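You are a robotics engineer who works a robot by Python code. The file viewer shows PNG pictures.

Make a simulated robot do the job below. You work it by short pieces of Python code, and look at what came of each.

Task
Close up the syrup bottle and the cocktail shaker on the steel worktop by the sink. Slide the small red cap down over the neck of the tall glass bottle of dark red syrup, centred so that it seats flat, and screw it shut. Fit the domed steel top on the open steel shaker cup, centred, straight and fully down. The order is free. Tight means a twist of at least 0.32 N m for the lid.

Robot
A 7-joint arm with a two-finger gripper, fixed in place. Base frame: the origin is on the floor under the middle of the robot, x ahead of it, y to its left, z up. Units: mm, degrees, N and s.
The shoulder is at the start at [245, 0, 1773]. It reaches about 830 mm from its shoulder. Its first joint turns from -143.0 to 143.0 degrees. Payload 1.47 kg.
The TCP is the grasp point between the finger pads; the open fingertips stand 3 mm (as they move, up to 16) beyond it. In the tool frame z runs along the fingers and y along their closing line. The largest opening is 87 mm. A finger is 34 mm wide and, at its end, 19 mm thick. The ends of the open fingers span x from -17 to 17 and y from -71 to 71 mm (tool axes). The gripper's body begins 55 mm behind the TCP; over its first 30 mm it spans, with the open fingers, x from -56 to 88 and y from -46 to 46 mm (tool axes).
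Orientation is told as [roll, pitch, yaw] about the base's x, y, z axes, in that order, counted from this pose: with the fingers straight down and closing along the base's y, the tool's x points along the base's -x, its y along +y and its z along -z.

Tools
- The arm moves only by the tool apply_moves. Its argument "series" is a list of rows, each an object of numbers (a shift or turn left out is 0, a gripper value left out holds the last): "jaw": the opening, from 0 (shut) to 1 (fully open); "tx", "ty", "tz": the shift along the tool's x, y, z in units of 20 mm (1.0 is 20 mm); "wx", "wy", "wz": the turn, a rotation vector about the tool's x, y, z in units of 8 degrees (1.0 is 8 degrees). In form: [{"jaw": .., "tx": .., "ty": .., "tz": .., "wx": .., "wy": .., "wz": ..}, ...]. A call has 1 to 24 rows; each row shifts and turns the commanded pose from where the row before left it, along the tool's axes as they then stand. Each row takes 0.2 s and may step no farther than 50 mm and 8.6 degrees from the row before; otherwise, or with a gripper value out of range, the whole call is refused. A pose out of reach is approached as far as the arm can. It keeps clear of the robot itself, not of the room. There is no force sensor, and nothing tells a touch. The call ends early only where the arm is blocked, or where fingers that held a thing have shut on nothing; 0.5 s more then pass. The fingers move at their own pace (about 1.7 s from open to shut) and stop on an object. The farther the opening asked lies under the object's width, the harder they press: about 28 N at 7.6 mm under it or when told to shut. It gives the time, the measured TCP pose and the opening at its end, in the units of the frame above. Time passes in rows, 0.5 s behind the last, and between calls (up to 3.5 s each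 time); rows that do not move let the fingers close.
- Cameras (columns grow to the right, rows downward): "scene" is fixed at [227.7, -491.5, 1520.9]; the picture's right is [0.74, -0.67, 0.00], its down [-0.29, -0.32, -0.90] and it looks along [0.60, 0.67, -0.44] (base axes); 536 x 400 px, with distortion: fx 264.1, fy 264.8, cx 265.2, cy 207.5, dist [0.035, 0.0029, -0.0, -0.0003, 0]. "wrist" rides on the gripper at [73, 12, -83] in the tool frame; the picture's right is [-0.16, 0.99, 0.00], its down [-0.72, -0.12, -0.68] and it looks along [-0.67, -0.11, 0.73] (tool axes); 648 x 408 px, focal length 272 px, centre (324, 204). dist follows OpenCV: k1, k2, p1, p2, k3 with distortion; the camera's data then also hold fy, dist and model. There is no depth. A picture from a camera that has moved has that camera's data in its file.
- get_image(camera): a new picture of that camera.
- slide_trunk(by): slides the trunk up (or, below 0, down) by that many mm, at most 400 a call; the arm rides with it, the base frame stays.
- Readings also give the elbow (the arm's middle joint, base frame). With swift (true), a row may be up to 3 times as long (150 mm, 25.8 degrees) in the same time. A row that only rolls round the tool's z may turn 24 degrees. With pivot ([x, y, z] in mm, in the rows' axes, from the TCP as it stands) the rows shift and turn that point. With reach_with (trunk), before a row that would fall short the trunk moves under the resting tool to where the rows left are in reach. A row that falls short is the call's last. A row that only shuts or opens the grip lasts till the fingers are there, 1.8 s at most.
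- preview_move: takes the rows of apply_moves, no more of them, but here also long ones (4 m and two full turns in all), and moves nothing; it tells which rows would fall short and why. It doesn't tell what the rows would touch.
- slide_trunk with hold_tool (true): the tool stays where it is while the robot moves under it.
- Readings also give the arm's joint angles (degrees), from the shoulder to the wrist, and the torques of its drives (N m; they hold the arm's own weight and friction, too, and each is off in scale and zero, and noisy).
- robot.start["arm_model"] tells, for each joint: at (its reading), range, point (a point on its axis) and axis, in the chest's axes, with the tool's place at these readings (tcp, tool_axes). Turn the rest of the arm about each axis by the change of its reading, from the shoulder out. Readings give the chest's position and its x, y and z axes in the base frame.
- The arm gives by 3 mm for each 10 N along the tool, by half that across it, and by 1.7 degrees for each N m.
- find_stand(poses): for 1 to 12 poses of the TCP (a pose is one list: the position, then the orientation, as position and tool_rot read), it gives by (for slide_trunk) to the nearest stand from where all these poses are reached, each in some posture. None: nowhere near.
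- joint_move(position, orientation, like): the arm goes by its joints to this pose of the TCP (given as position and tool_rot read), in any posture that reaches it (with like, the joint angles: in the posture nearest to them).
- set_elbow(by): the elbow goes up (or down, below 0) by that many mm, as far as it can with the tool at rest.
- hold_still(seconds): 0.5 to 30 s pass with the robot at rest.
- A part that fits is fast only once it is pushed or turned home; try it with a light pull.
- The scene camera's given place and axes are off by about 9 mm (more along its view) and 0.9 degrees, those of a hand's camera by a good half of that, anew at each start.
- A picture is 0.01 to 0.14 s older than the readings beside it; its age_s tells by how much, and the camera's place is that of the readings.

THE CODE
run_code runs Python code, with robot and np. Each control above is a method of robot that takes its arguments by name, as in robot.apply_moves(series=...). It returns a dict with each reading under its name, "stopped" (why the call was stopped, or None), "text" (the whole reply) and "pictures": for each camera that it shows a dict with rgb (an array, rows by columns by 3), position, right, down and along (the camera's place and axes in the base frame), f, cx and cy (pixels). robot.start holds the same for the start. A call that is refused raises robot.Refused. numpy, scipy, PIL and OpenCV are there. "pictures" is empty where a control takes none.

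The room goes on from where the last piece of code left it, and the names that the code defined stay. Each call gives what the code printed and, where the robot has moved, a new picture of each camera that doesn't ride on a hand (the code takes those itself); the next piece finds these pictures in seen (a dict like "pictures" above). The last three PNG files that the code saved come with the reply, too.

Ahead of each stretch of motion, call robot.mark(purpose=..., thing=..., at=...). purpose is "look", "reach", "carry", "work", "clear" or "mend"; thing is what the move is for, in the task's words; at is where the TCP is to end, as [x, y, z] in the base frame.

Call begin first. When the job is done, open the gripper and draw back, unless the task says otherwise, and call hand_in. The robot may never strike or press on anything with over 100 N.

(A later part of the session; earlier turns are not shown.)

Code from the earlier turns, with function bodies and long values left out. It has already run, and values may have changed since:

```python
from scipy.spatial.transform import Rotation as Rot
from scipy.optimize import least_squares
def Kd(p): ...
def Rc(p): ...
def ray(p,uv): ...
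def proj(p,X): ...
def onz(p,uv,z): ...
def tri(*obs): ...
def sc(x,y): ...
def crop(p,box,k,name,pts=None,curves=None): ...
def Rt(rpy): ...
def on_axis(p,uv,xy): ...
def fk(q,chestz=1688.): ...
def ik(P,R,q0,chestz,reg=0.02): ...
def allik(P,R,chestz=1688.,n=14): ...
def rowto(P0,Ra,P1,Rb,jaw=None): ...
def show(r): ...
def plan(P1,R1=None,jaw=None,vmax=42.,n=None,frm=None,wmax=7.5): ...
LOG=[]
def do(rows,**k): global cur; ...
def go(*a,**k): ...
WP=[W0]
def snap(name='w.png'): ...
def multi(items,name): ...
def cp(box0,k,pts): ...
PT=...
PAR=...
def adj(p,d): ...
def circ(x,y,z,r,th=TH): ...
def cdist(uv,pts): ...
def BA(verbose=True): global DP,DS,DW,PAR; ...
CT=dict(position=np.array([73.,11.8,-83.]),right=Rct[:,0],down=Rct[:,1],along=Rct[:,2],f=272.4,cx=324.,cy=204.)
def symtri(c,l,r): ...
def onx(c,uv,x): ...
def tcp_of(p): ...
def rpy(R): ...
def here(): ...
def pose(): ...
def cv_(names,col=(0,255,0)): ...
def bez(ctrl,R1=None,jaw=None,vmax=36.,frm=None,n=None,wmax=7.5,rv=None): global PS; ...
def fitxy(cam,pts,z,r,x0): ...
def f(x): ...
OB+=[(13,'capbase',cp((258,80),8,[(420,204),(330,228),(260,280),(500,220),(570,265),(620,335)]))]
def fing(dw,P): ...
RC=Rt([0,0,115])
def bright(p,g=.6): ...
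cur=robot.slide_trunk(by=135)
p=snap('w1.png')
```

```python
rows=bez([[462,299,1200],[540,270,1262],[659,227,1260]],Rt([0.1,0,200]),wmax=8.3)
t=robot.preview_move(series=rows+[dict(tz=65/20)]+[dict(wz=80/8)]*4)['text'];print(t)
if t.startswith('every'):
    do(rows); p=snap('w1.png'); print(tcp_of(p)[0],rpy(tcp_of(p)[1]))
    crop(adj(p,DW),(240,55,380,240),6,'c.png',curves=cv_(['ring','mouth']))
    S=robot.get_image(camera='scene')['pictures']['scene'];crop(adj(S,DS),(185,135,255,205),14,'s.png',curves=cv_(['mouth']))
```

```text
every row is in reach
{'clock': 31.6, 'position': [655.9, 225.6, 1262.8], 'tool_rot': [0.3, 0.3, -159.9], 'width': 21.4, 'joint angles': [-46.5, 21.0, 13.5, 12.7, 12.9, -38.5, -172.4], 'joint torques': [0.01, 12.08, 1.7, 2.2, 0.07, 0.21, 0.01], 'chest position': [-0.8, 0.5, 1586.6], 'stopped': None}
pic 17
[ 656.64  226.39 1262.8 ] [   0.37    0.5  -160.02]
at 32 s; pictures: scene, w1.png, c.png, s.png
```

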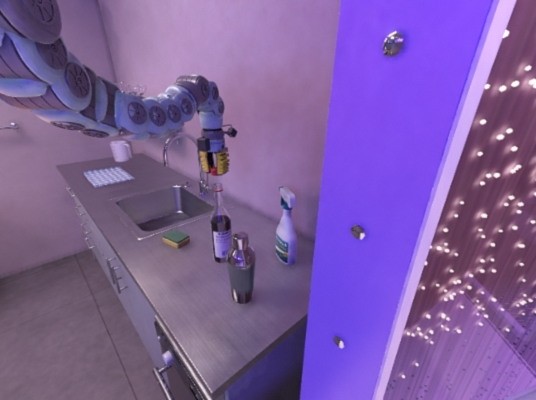

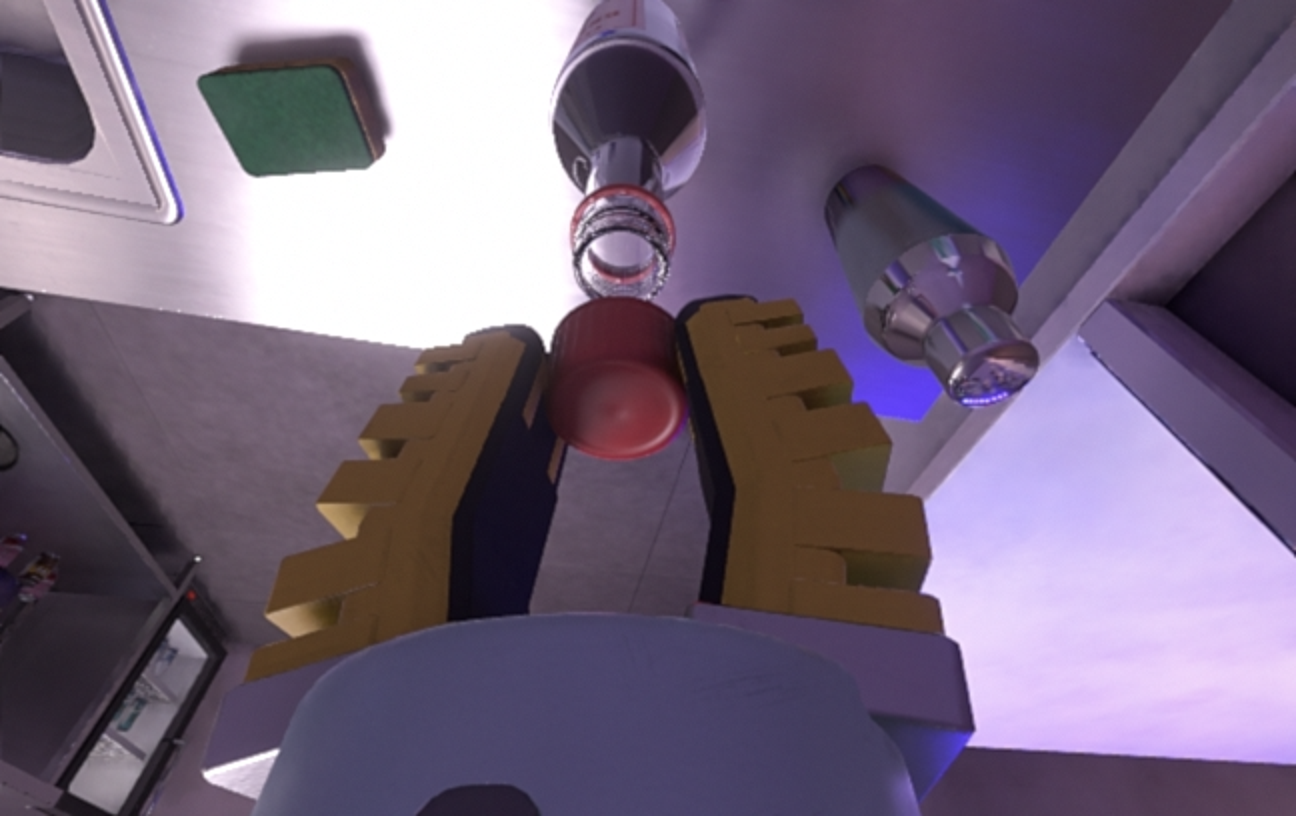

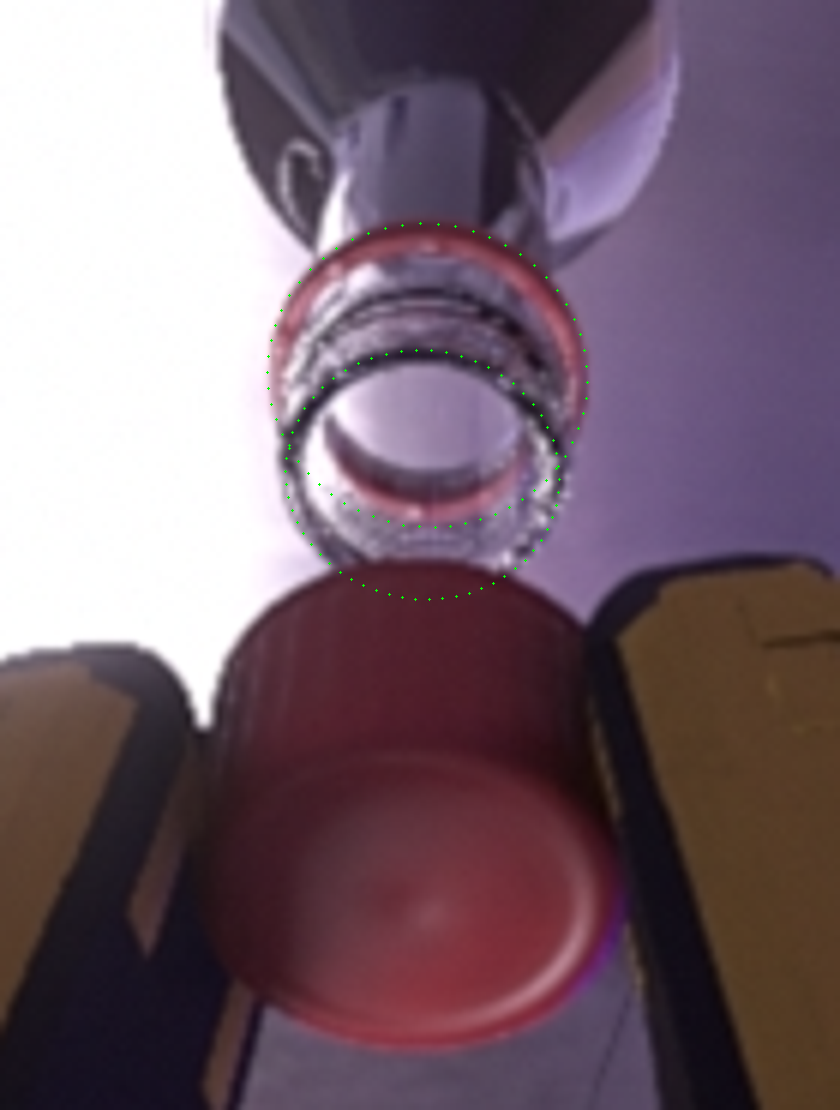

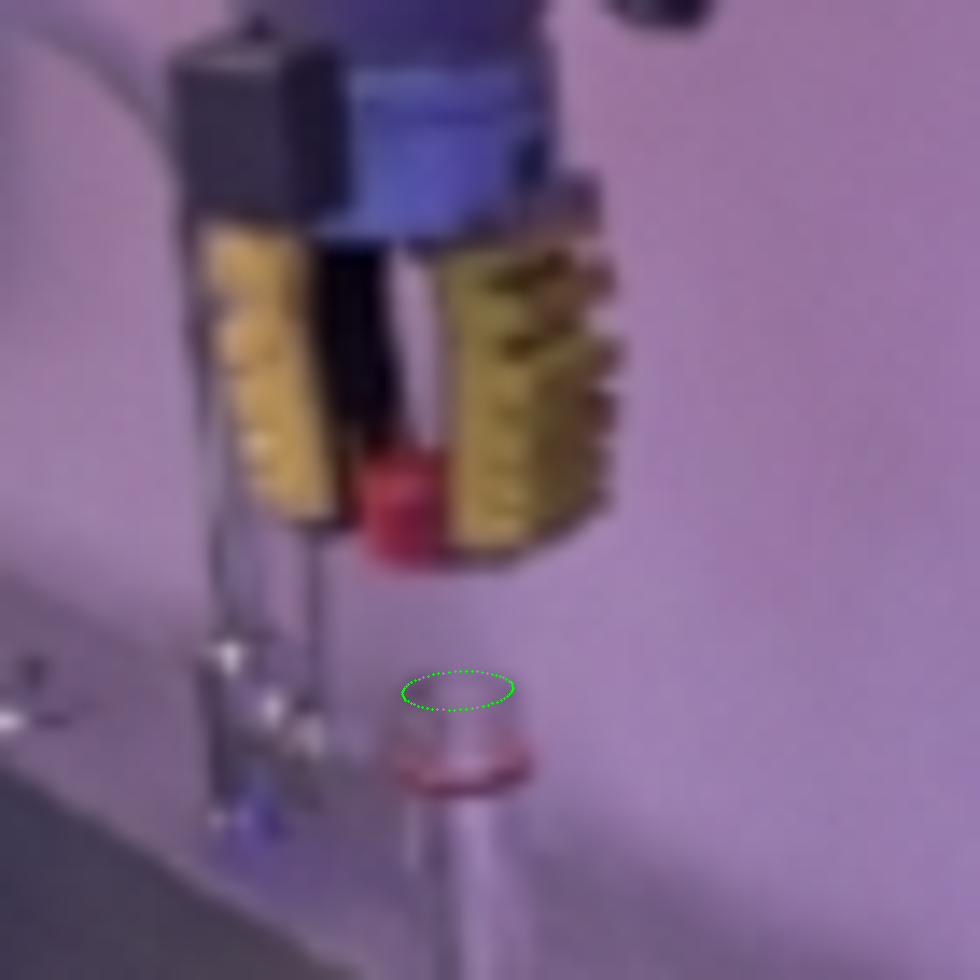

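```python
OB+=[(17,'ring',cp((240,55),6,[(425,220),(350,238),(295,290),(271,360),(500,238),(560,290),(588,370)]))]
OB+=[(17,'mouth',cp((240,55),6,[(420,348),(345,372),(295,420),(279,475),(295,535),(325,567),(500,368),(550,420),(567,485),(548,545)]))]
PT['sponge1']+=[(17,(166,32))][:0]
BA(False)
c=adj(CT,DW)
cb=cp((230,110),7,[(560,267),(470,283),(390,328),(335,395),(650,283),(720,320)])
ct=cp((230,110),7,[(300,640),(325,730),(390,792),(470,826),(555,837),(650,820),(730,780),(785,715),(550,455),(440,480),(660,480)])
s=least_squares(lambda x:np.r_[cdist(proj(c,circ(x[0],x[1],x[2],PAR['capr'])),cb),cdist(proj(c,circ(x[0],x[1],x[2]-(PAR['capz']-PAR['zt']),PAR['captr'])),ct),(x[2]-17.1)/.7],[0,0,17.]);CAPT=s.x;print('cap in tool',CAPT,s.fun.std())
Rg2=tcp_of(WP[15])[1]; RB=Rot.from_euler('z',81,degrees=True).as_matrix()@Rg2; print(rpy(RB))
M=np.array([PAR['bx'],PAR['by'],PAR['mz']]); T=M+[0,0,6]-RB@CAPT; print(T)
robot.mark(purpose='carry',thing='small red cap',at=[float(T[0]),float(T[1]),1209])
go(T,RB,n=4); p=snap('w1.png'); print(tcp_of(p)[0],rpy(tcp_of(p)[1]))
crop(bright(adj(p,DW),.75),(250,90,370,240),7,'c.png',curves=cv_(['ring','mouth']))
S=robot.get_image(camera='scene')['pictures']['scene'];crop(adj(S,DS),(185,135,255,205),14,'s.png')
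```

```text
DW [ 5.54 -1.85 -3.47 -0.02  0.52  0.14] [0.36 2.69 2.88 0.1  0.09 0.05] 
DS [-4.98  0.91  6.32  0.12  0.15 -0.1 ] [3.9  4.07 3.49 0.28 0.26 0.19]
{'zt': (911.4, 4.0), 'cupx': (597.4, 0.5), 'cupy': (26.2, 0.4), 'cupz': (1051.7, 3.9), 'cupr': (41.4, 0.2), 'cuprb': (30.4, 0.6), 'domex': (452.0, 0.5), 'domey': (155.9, 0.3), 'domer': (43.0, 0.3), 'domesz': (938.3, 4.2), 'domesr': (37.6, 0.2), 'kbz': (966.2, 4.2), 'kr': (22.5, 0.3), 'ktz': (999.3, 4.0), 'capx': (459.4, 0.3), 'capy': (299.6, 0.4), 'capr': (15.8, 0.2), 'capz': (930.6, 4.0), 'skz': (934.2, 4.3), 'skr': (41.2, 0.4), 'ktr': (21.9, 0.1), 'captr': (15.4, 0.1), 'flz': (921.9, 4.2), 'd5x': (452.0, 0.6), 'd5y': (153.9, 0.5), 'bx': (659.0, 0.4), 'by': (227.1, 0.4), 'ringz': (1188.4, 4.0), 'ringr': (16.5, 0.2), 'mz': (1209.0, 4.0), 'mr': (13.2, 0.1), 'lbz': (941.9, 4.5), 'lbr': (36.4, 1.2), 'fx': (16.1, 1.1)}
cap in tool [-0.44  0.2  18.41] 0.5867133530494516
[   0.28   -0.04 -163.91]
[ 659.32  227.47 1233.38]
{'clock': 32.9, 'position': [659.6, 227.6, 1232.8], 'tool_rot': [0.0, -0.4, -163.7], 'width': 22.3, 'joint angles': [-46.6, 21.7, 12.7, 9.6, 10.9, -35.2, -170.1], 'joint torques': [0.0, 11.52, 2.13, 3.1, 0.07, -0.01, 0.0], 'chest position': [-0.8, 0.5, 1586.7], 'stopped': None}
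pic 18
[ 659.41  228.96 1231.86] [   0.03   -0.28 -163.91]
at 33 s; pictures: scene, w1.png, c.png, s.png
```

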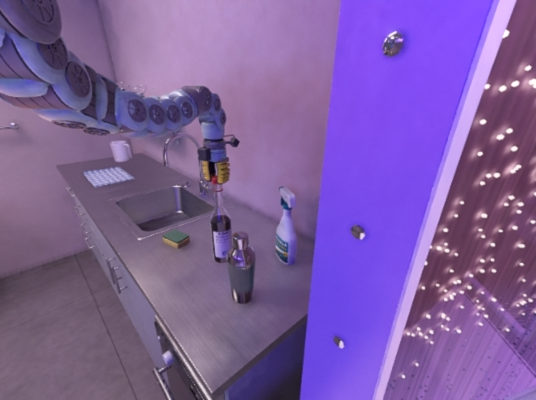

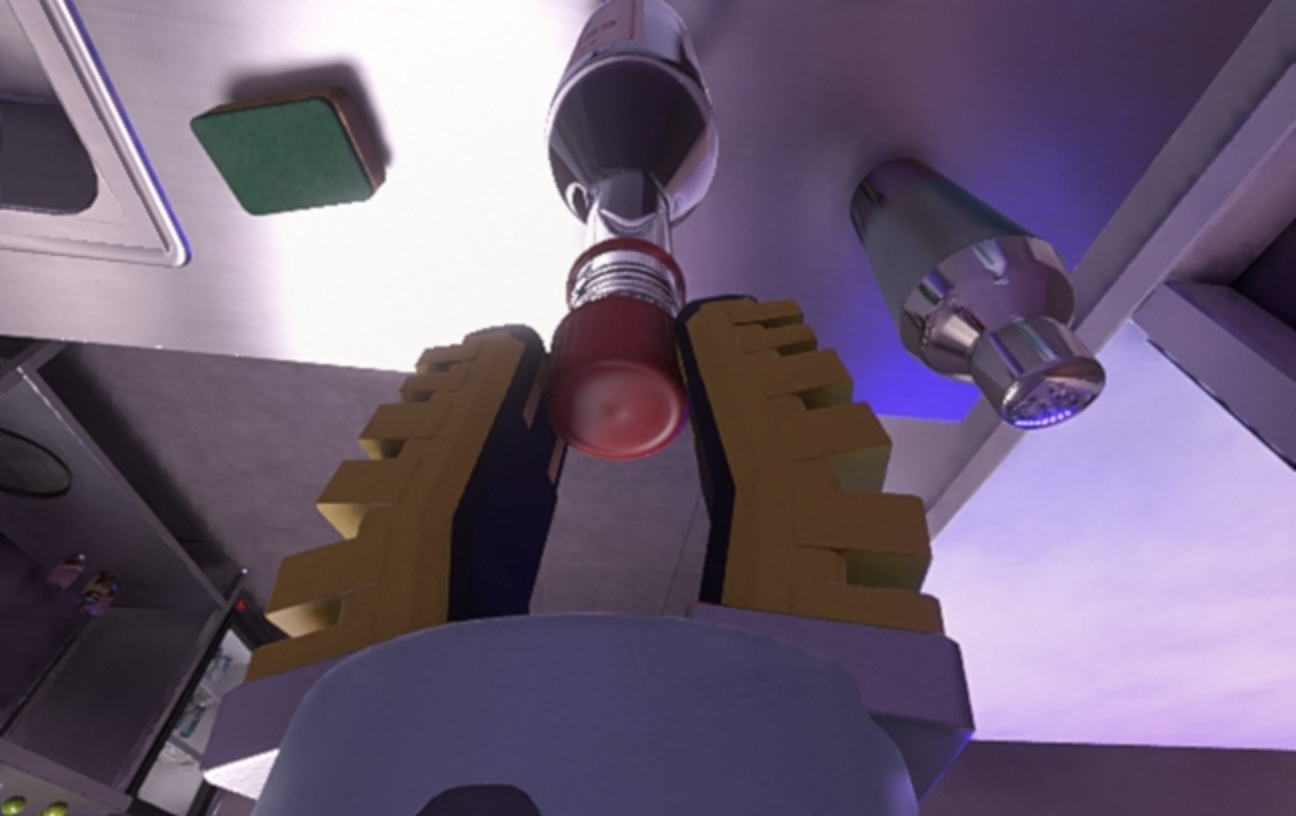

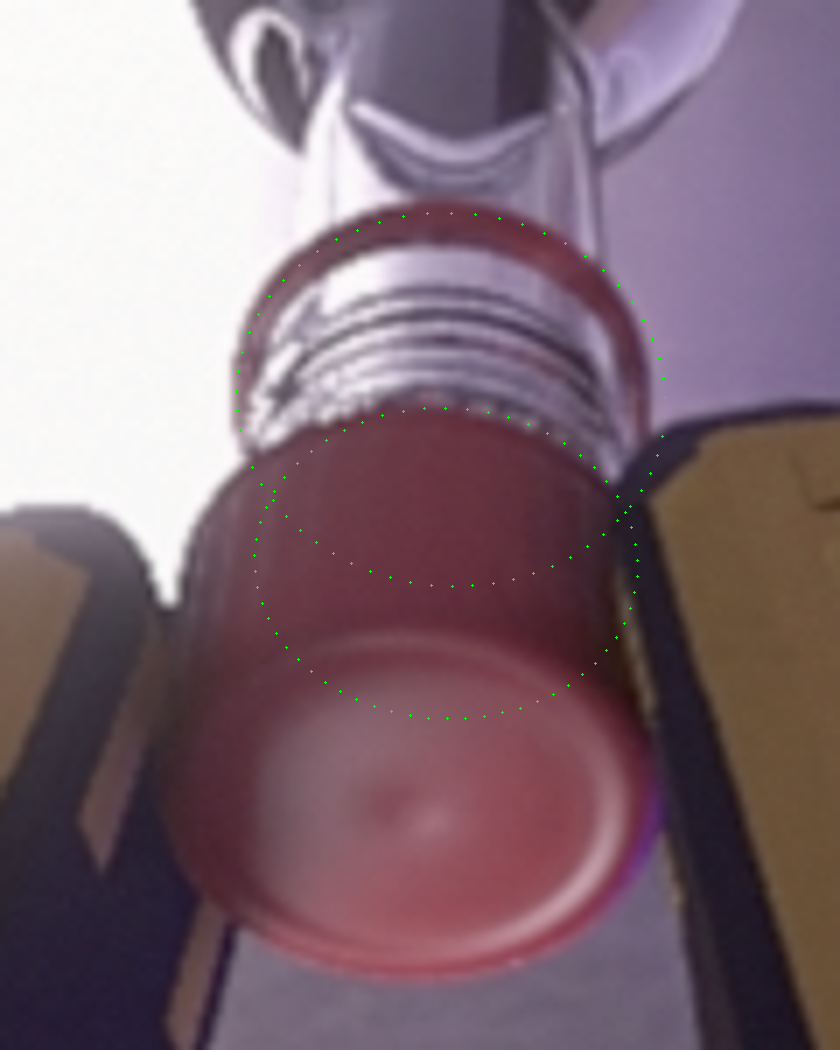

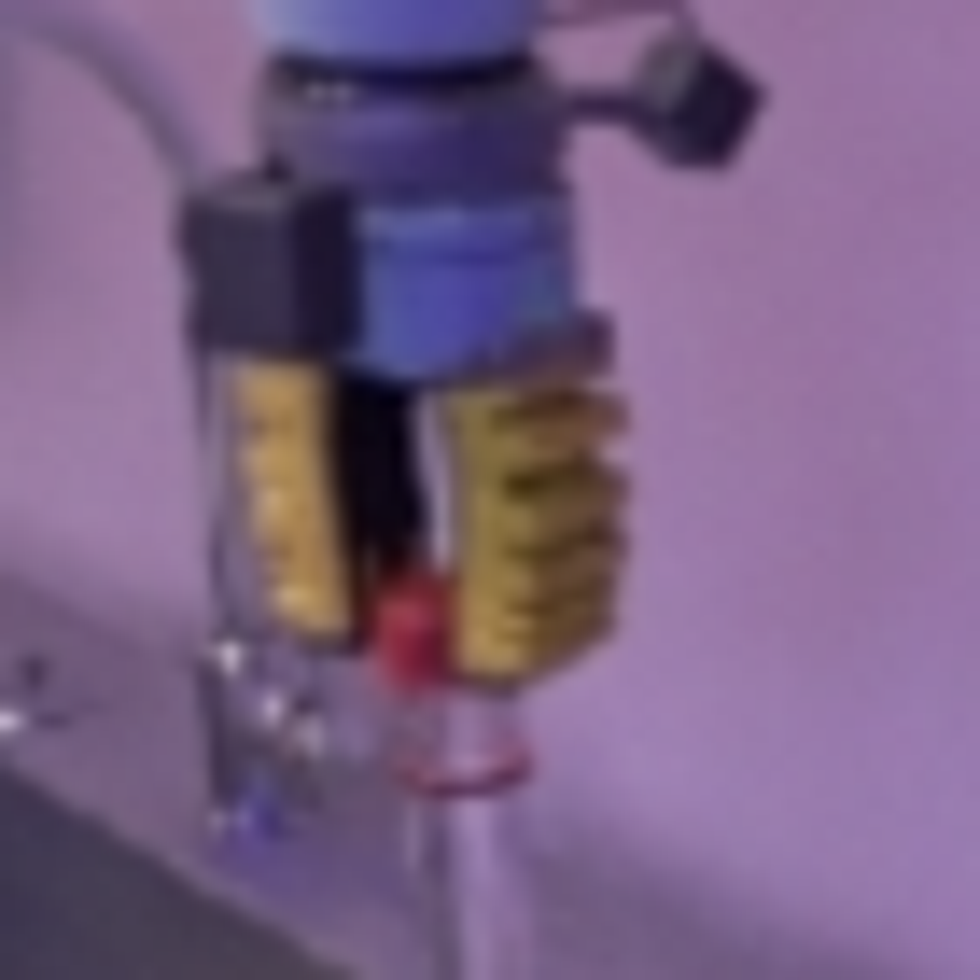

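```python
ring18=cp((250,90),7,[(440,200),(370,212),(300,253),(252,312),(233,385),(520,212),(590,258),(635,325),(652,395)])
P18,R18=tcp_of(WP[18]);zr=(P18[2]+cur['position'][2])/2-PAR['ringz']
s=least_squares(lambda x:np.r_[cdist(proj(c,circ(x[0],x[1],x[2],PAR['ringr'])),ring18),(x[2]-zr)/.5],[0,0,zr]);print('ring in tool',s.x,s.fun.std())
# same for picture 17 as cross-check
d=s.x[:2]-CAPT[:2];print('offset in tool xy',d)
if np.linalg.norm(d)<2.5:
    robot.mark(purpose='carry',thing='small red cap',at=[659.3,227.5,1215])
    do([dict(tx=float(d[0]/20),ty=float(d[1]/20),tz=.1),dict(tz=.2),dict(tz=.2),dict(tz=.2),dict(tz=.15)])
    p=snap('w1.png'); print(tcp_of(p)[0],rpy(tcp_of(p)[1]))
    crop(bright(adj(p,DW),.75),(250,90,370,240),7,'c.png',curves=cv_(['ring']))
    S=robot.get_image(camera='scene')['pictures']['scene'];crop(adj(S,DS),(180,140,260,270),8,'s.png')
```

```text
ring in tool [-0.3   1.15 44.11] 0.5273882467981295
offset in tool xy [0.14 0.95]
{'clock': 34.2, 'position': [660.6, 227.9, 1215.1], 'tool_rot': [-0.1, -0.3, -163.7], 'width': 22.3, 'joint angles': [-46.0, 21.9, 12.0, 8.2, 9.9, -33.5, -170.7], 'joint torques': [-0.24, 12.32, 1.71, 3.26, 0.11, 0.23, 0.0], 'chest position': [-0.8, 0.5, 1586.7], 'stopped': None}
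pic 19
[ 661.09  229.01 1216.32] [   0.11   -0.19 -163.78]
at 34 s; pictures: scene, w1.png, c.png, s.png
```

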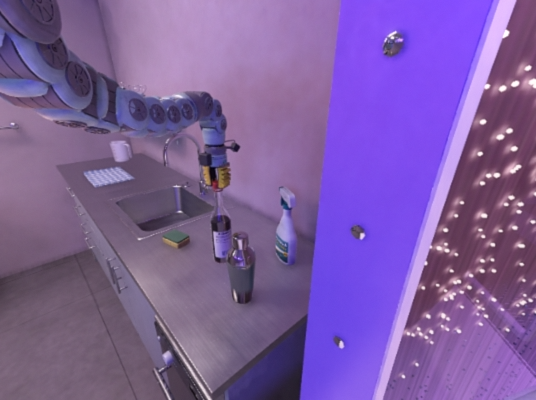

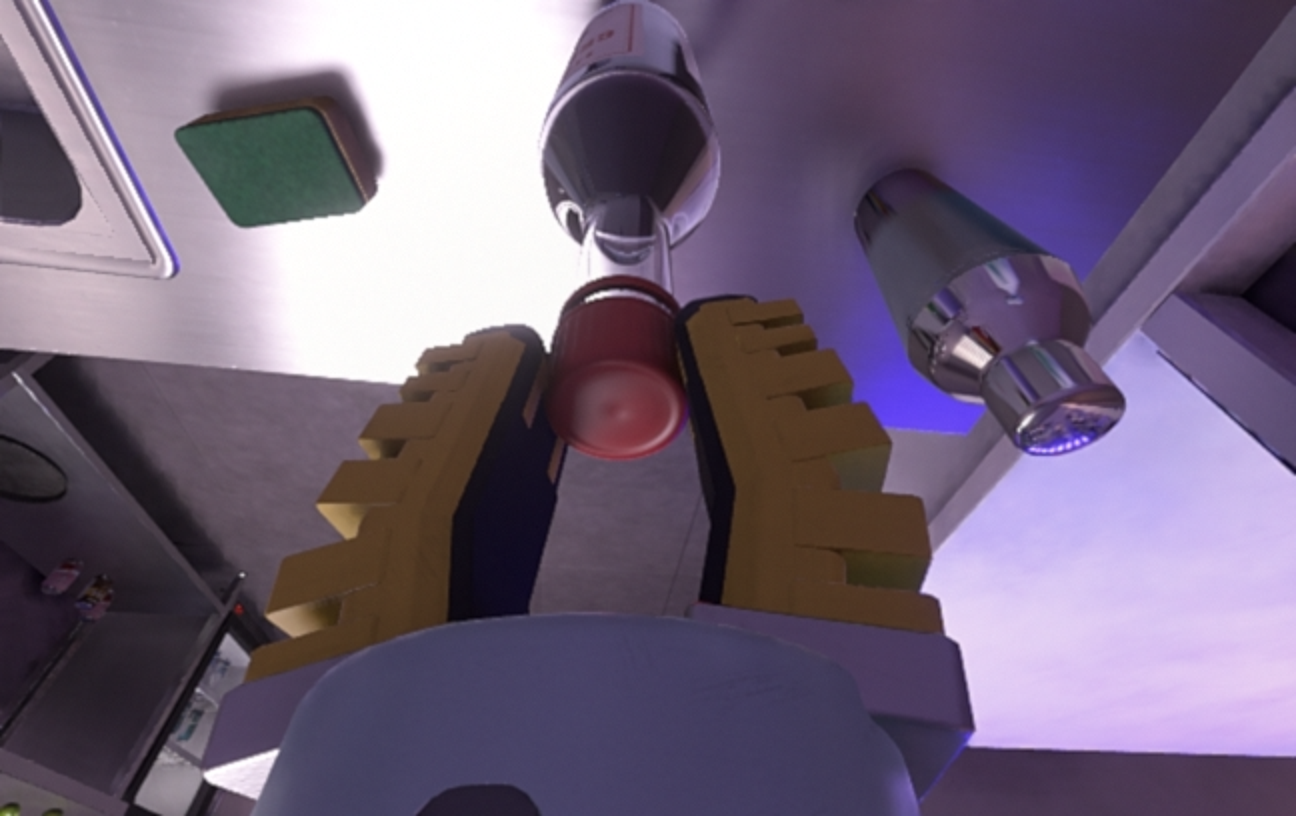

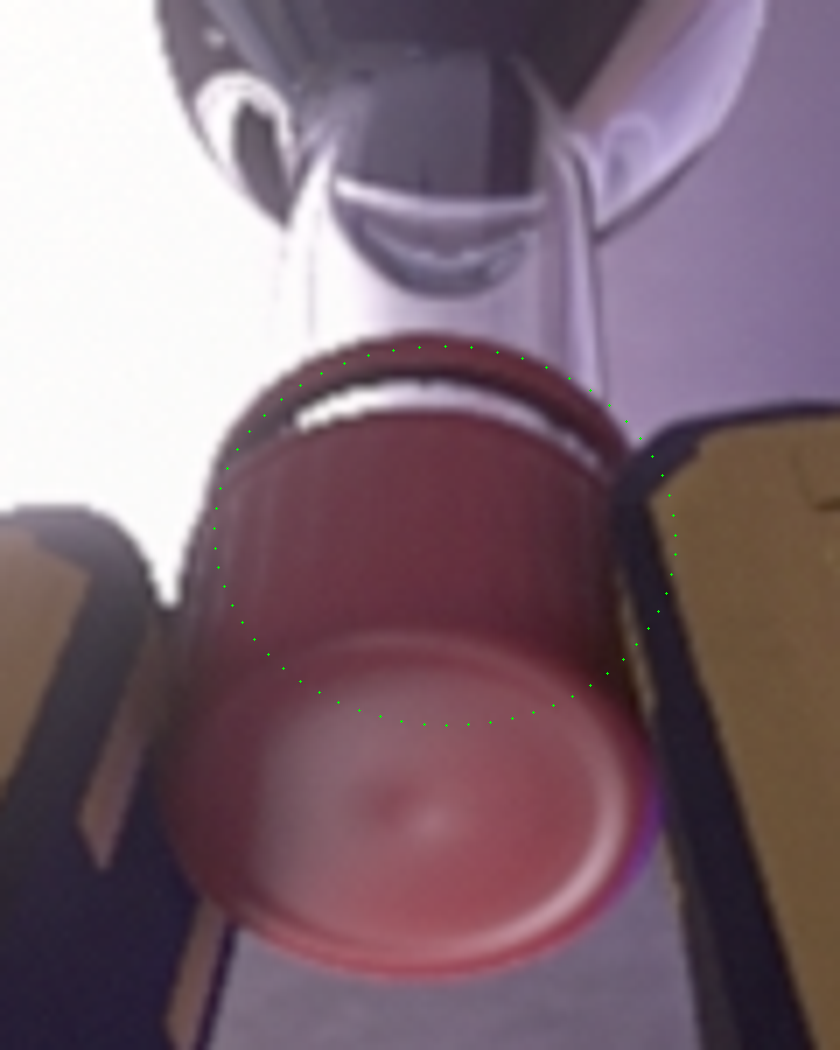

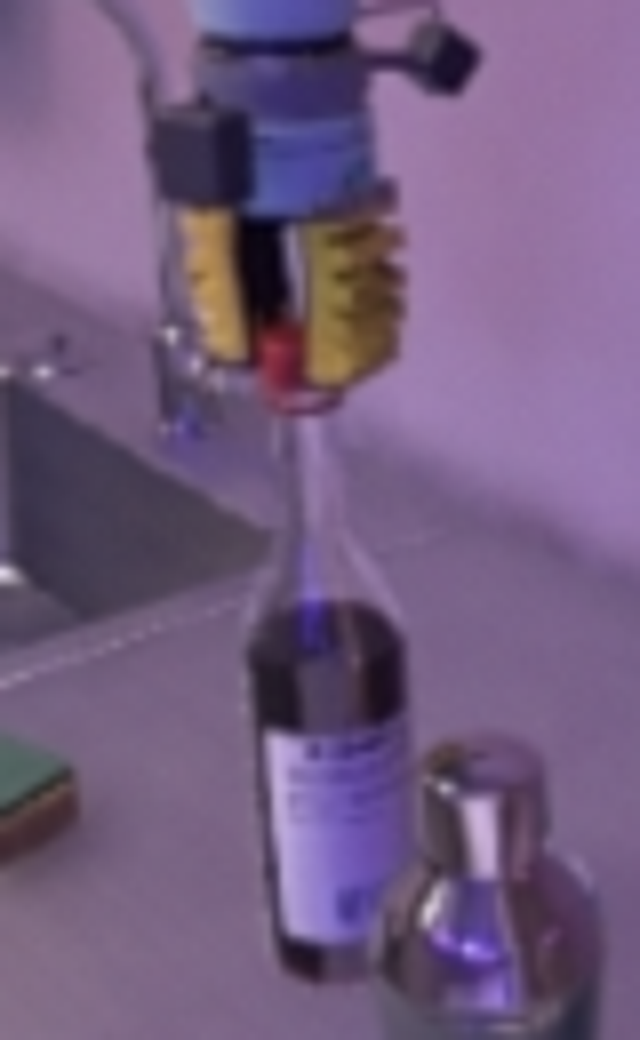

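```python
TQ0=np.mean([LOG[-1]['joint torques'],LOG[-2]['joint torques']],0)
def look():
    global S
    p=snap('w1.png'); P,R=tcp_of(p); print('tcp',P,rpy(R),'mean',(P+cur['position'])/2,'dtorque',np.array(cur['joint torques'])-TQ0)
    crop(bright(p,.75),(250,0,380,240),5,'c.png')
    S=robot.get_image(camera='scene')['pictures']['scene'];multi([(S19,(190,150,250,270),9),(S,(190,150,250,270),9)],'s.png')
S19=S
robot.mark(purpose='carry',thing='small red cap',at=[659.5,227.5,1211])
do([dict(tz=.15),dict(tz=.15)]);look()
```

```text
{'clock': 34.9, 'position': [661.3, 228.2, 1214.4], 'tool_rot': [-0.1, -0.3, -163.7], 'width': 22.3, 'joint angles': [-45.8, 21.9, 11.9, 8.0, 9.8, -33.3, -170.8], 'joint torques': [0.25, 2.69, 0.25, -1.0, -0.05, 0.7, -0.12], 'chest position': [-0.5, 0.6, 1586.8], 'stopped': None}
pic 20
tcp [ 659.86  228.07 1213.72] [  -0.03   -0.25 -163.77] mean [ 660.58  228.14 1214.06] dtorque [ 0.37 -9.23 -1.67 -4.18 -0.14  0.59 -0.12]
at 35 s; pictures: scene, w1.png, c.png, s.png
```

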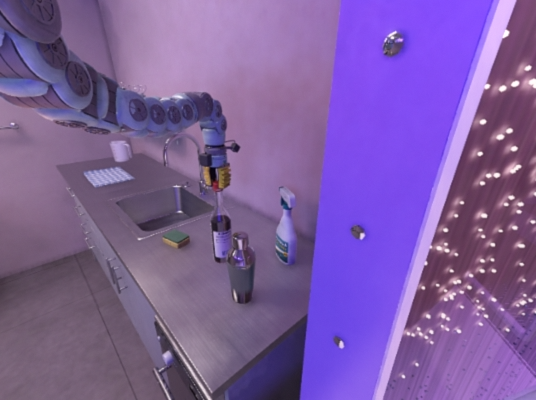

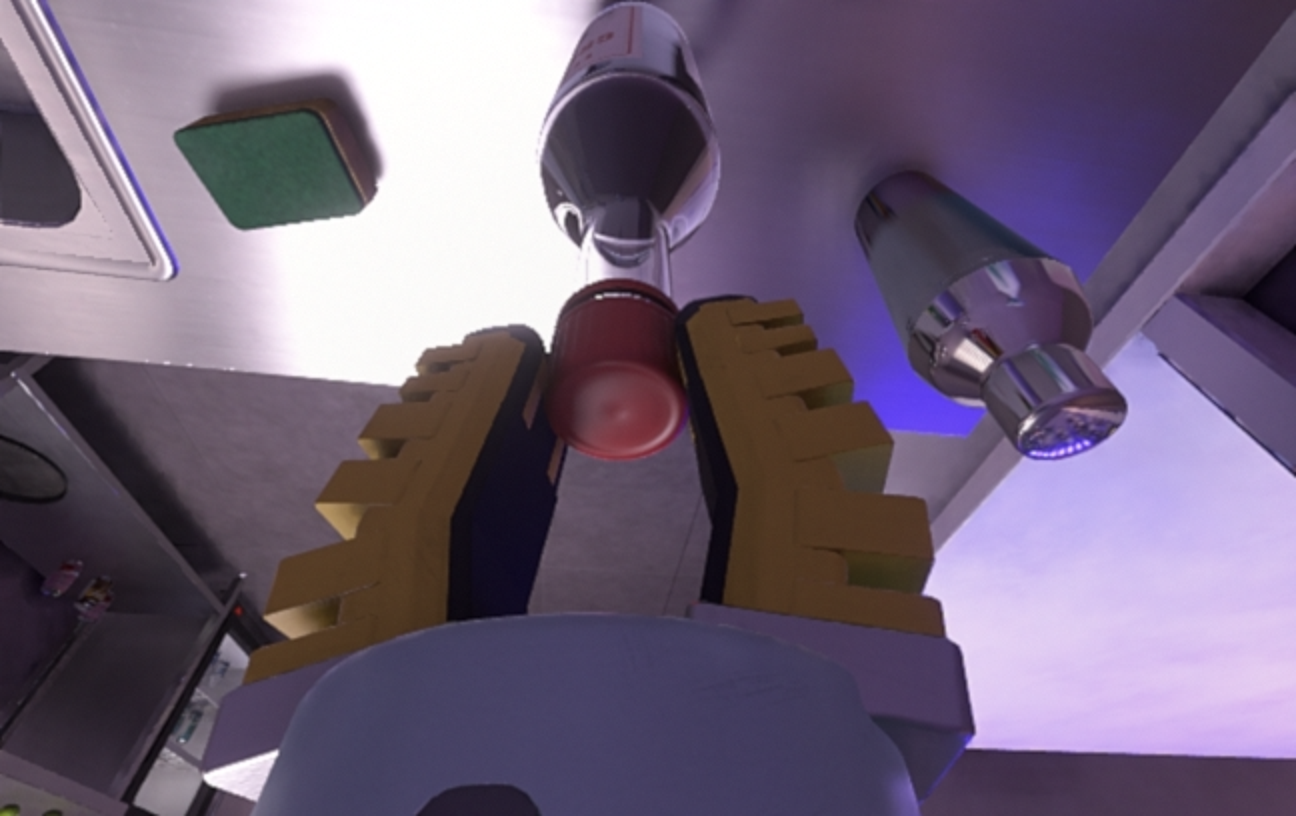

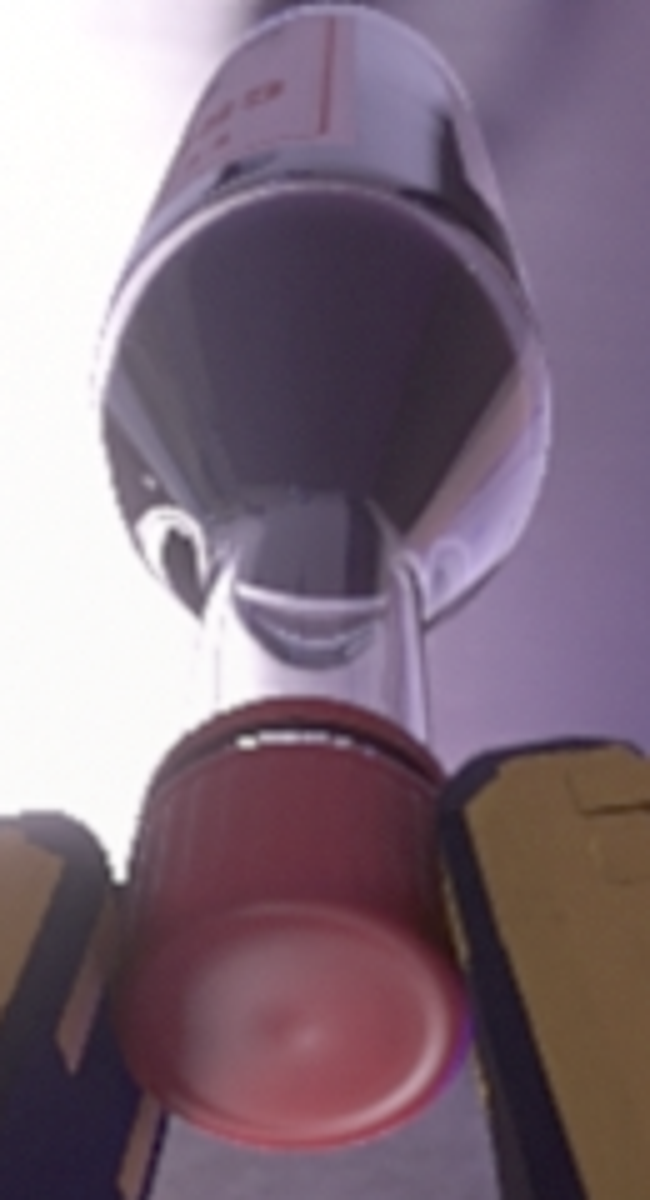

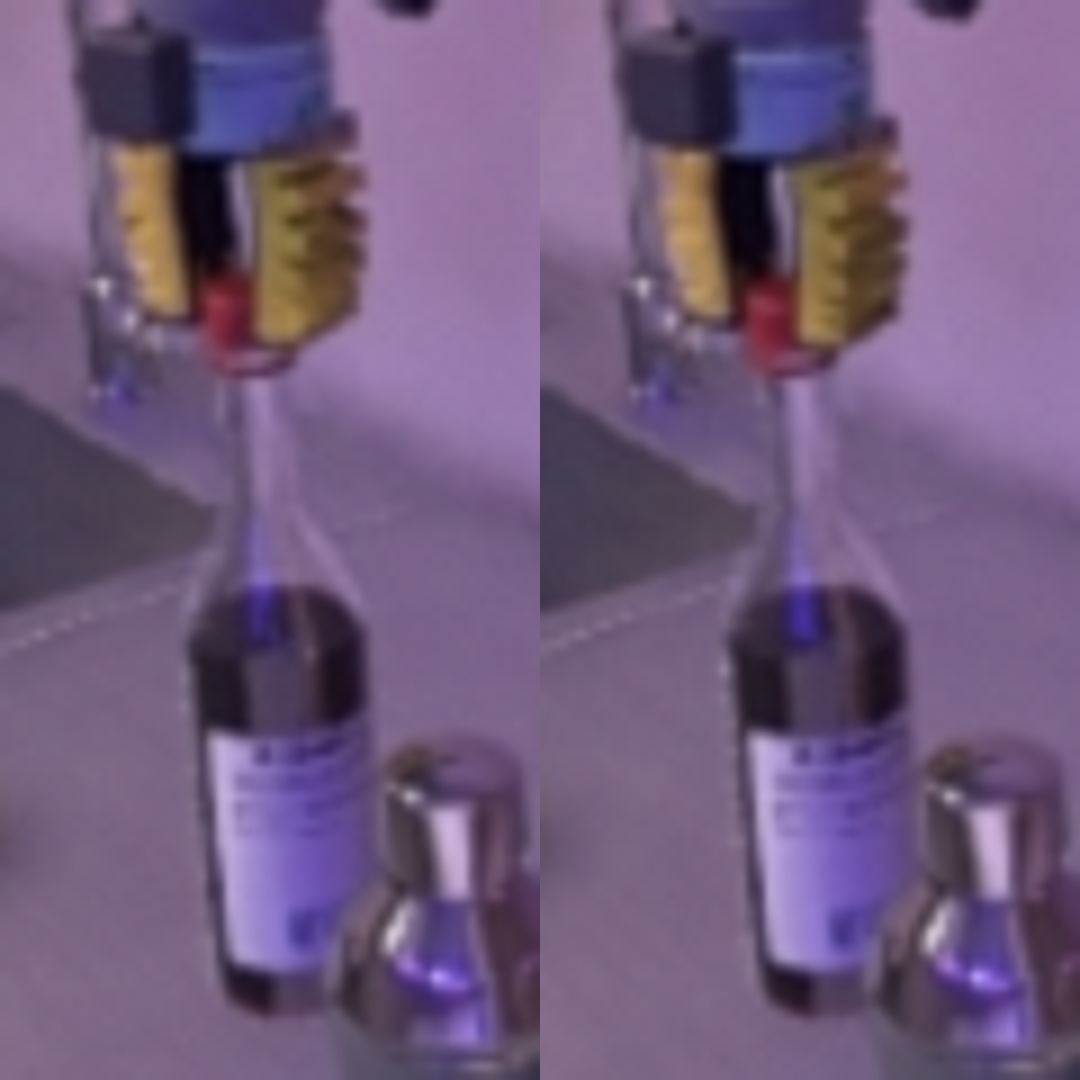

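```python
rad=np.array([659-245,227,0.]);rad/=np.linalg.norm(rad);tan=np.cross([0,0,1],rad)
def shift(dW,wz=0):
    d=Rt(cur['tool_rot']).T@np.array(dW,float)/20
    return dict(tx=float(d[0]),ty=float(d[1]),tz=float(d[2]),wz=wz/8)
robot.mark(purpose='work',thing='small red cap',at=[659.5,227.5,1211])
do([shift(-1.2*rad,8)]+[dict(wz=16/8)]*7);look()
```

```text
{'clock': 37.1, 'position': [661.0, 226.8, 1212.1], 'tool_rot': [-0.1, -0.1, 76.6], 'width': 23.7, 'joint angles': [-57.1, 27.8, 18.9, -1.6, 4.2, -26.1, -58.0], 'joint torques': [-0.01, 2.52, 1.41, -3.45, -0.13, -0.6, 0.03], 'chest position': [-0.5, 0.6, 1586.7], 'stopped': None}
pic 21
tcp [ 660.08  228.53 1212.22] [-0.06 -0.01 76.52] mean [ 660.54  227.67 1212.16] dtorque [ 0.11 -9.4  -0.51 -6.63 -0.22 -0.71  0.03]
at 37 s; pictures: scene, w1.png, c.png, s.png
```

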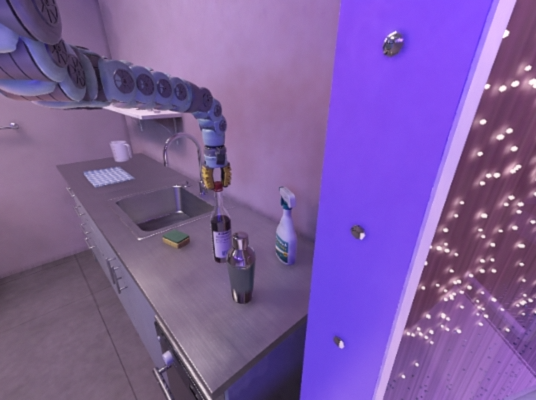

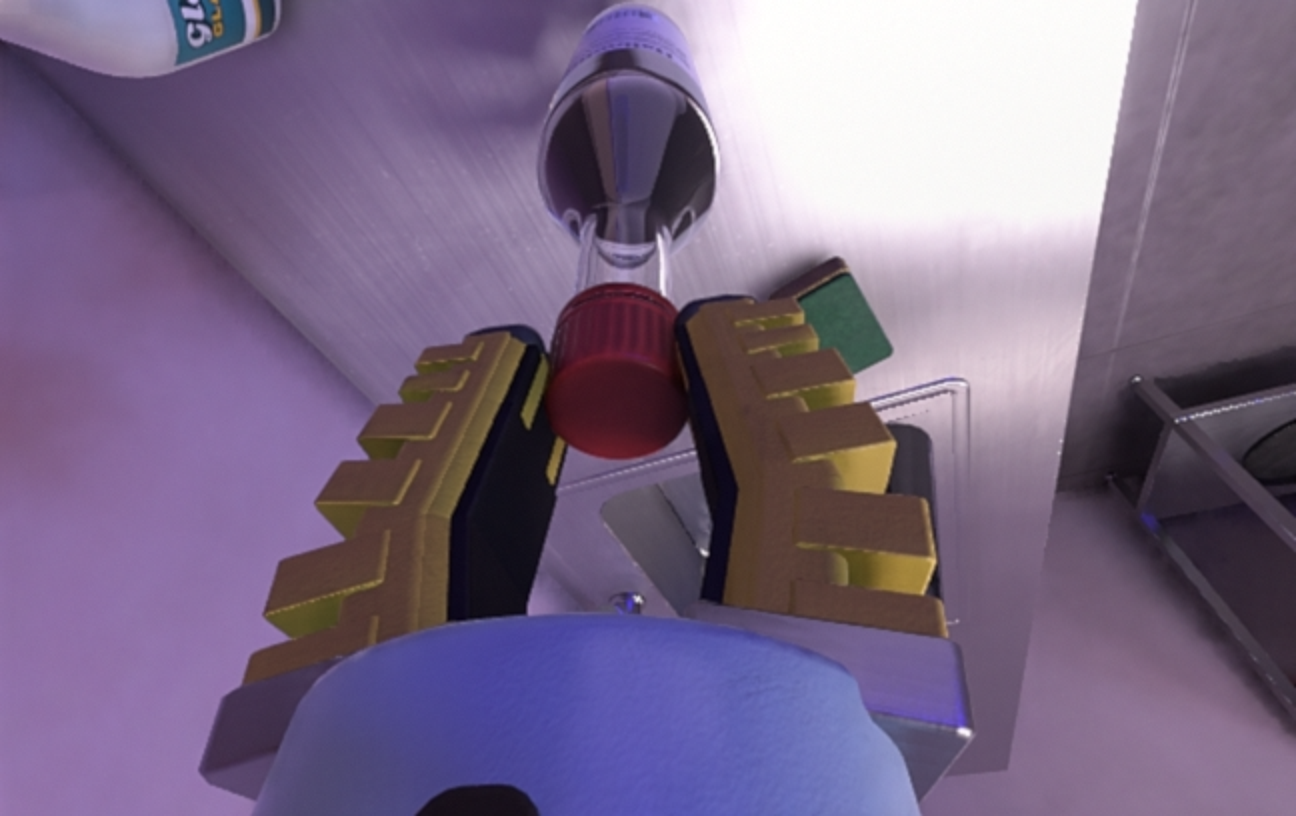

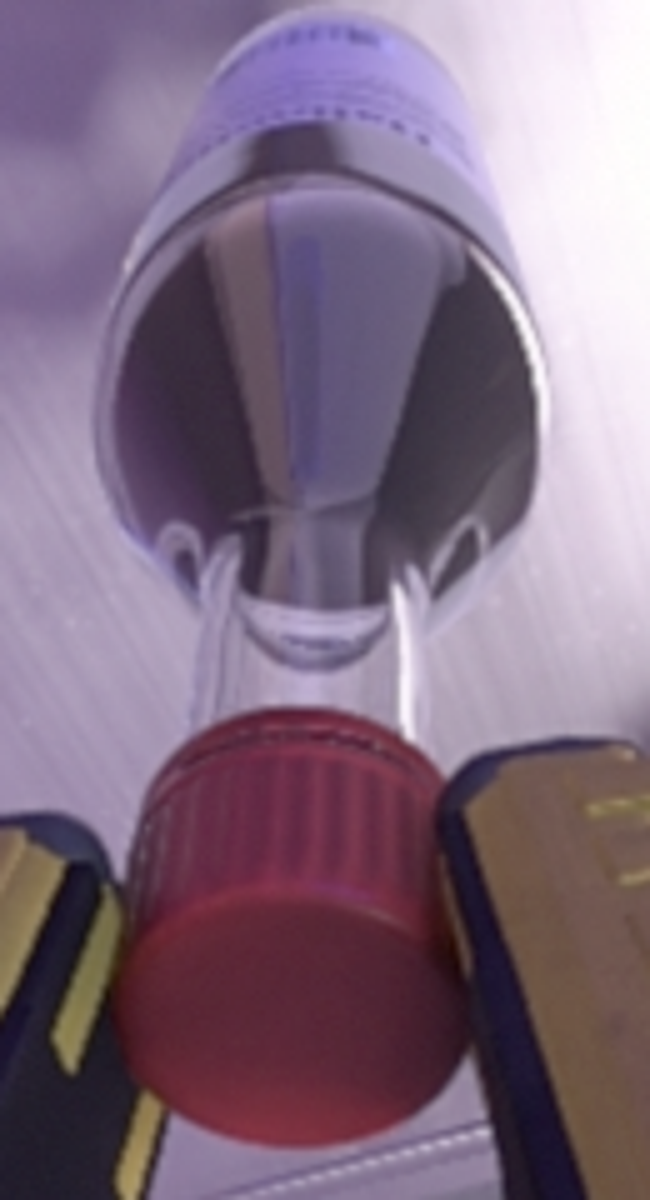

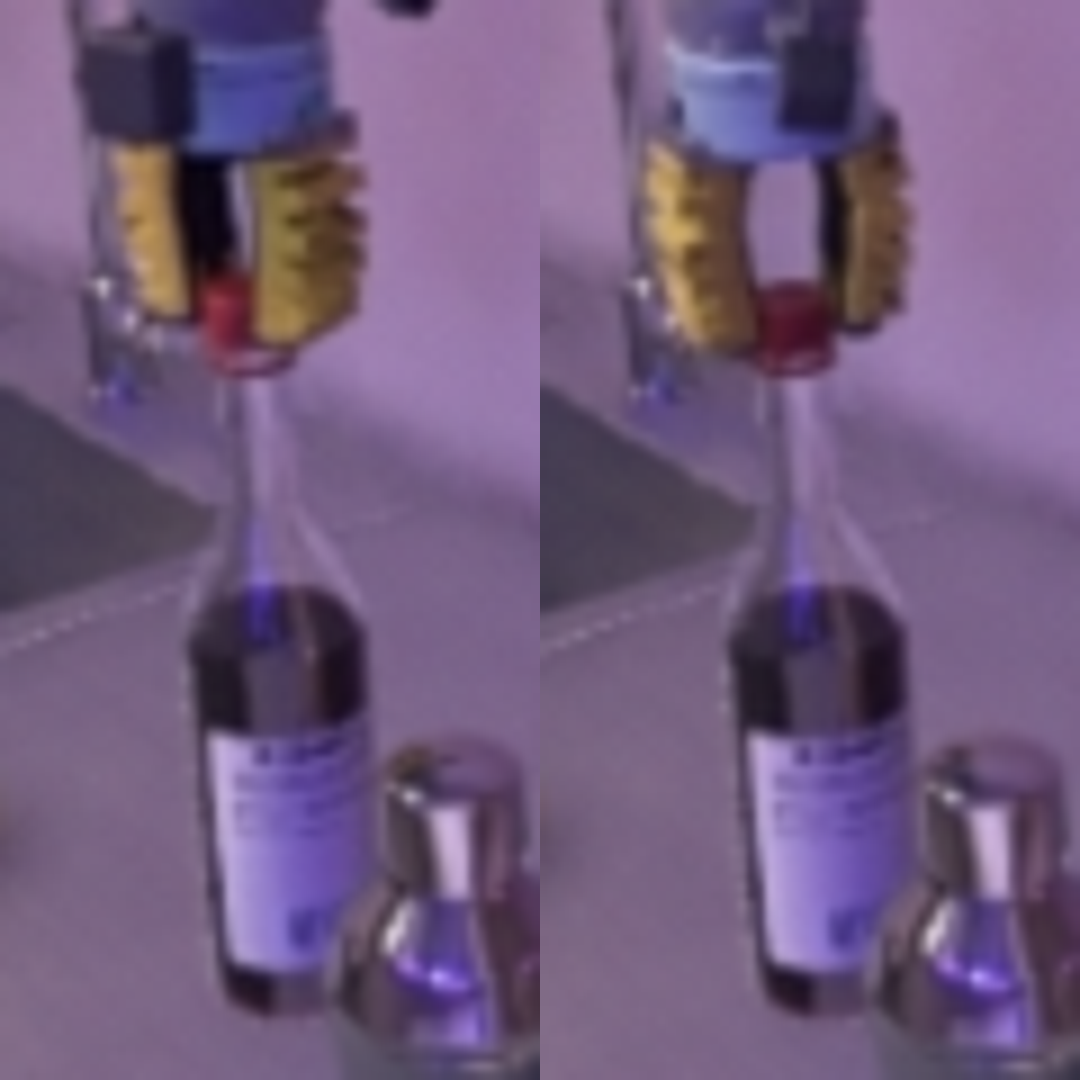

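```python
robot.mark(purpose='work',thing='small red cap',at=[659.5,227.5,1210])
do([shift([0,0,-1.5],8)]+[dict(wz=16/8)]*7);look()
```

```text
{'clock': 39.1, 'position': [659.2, 228.1, 1210.6], 'tool_rot': [-0.1, -0.1, -43.5], 'width': 23.7, 'joint angles': [-56.5, 27.8, 18.4, -1.7, 3.9, -26.0, 62.4], 'joint torques': [-0.6, 1.63, -0.37, -4.44, 0.31, -0.52, 0.02], 'chest position': [-0.4, 0.6, 1586.8], 'stopped': None}
pic 22
tcp [ 659.38  228.43 1210.91] [ -0.05  -0.01 -43.5 ] mean [ 659.29  228.26 1210.76] dtorque [ -0.48 -10.29  -2.29  -7.62   0.22  -0.63   0.02]
at 39 s; pictures: scene, w1.png, c.png, s.png
```

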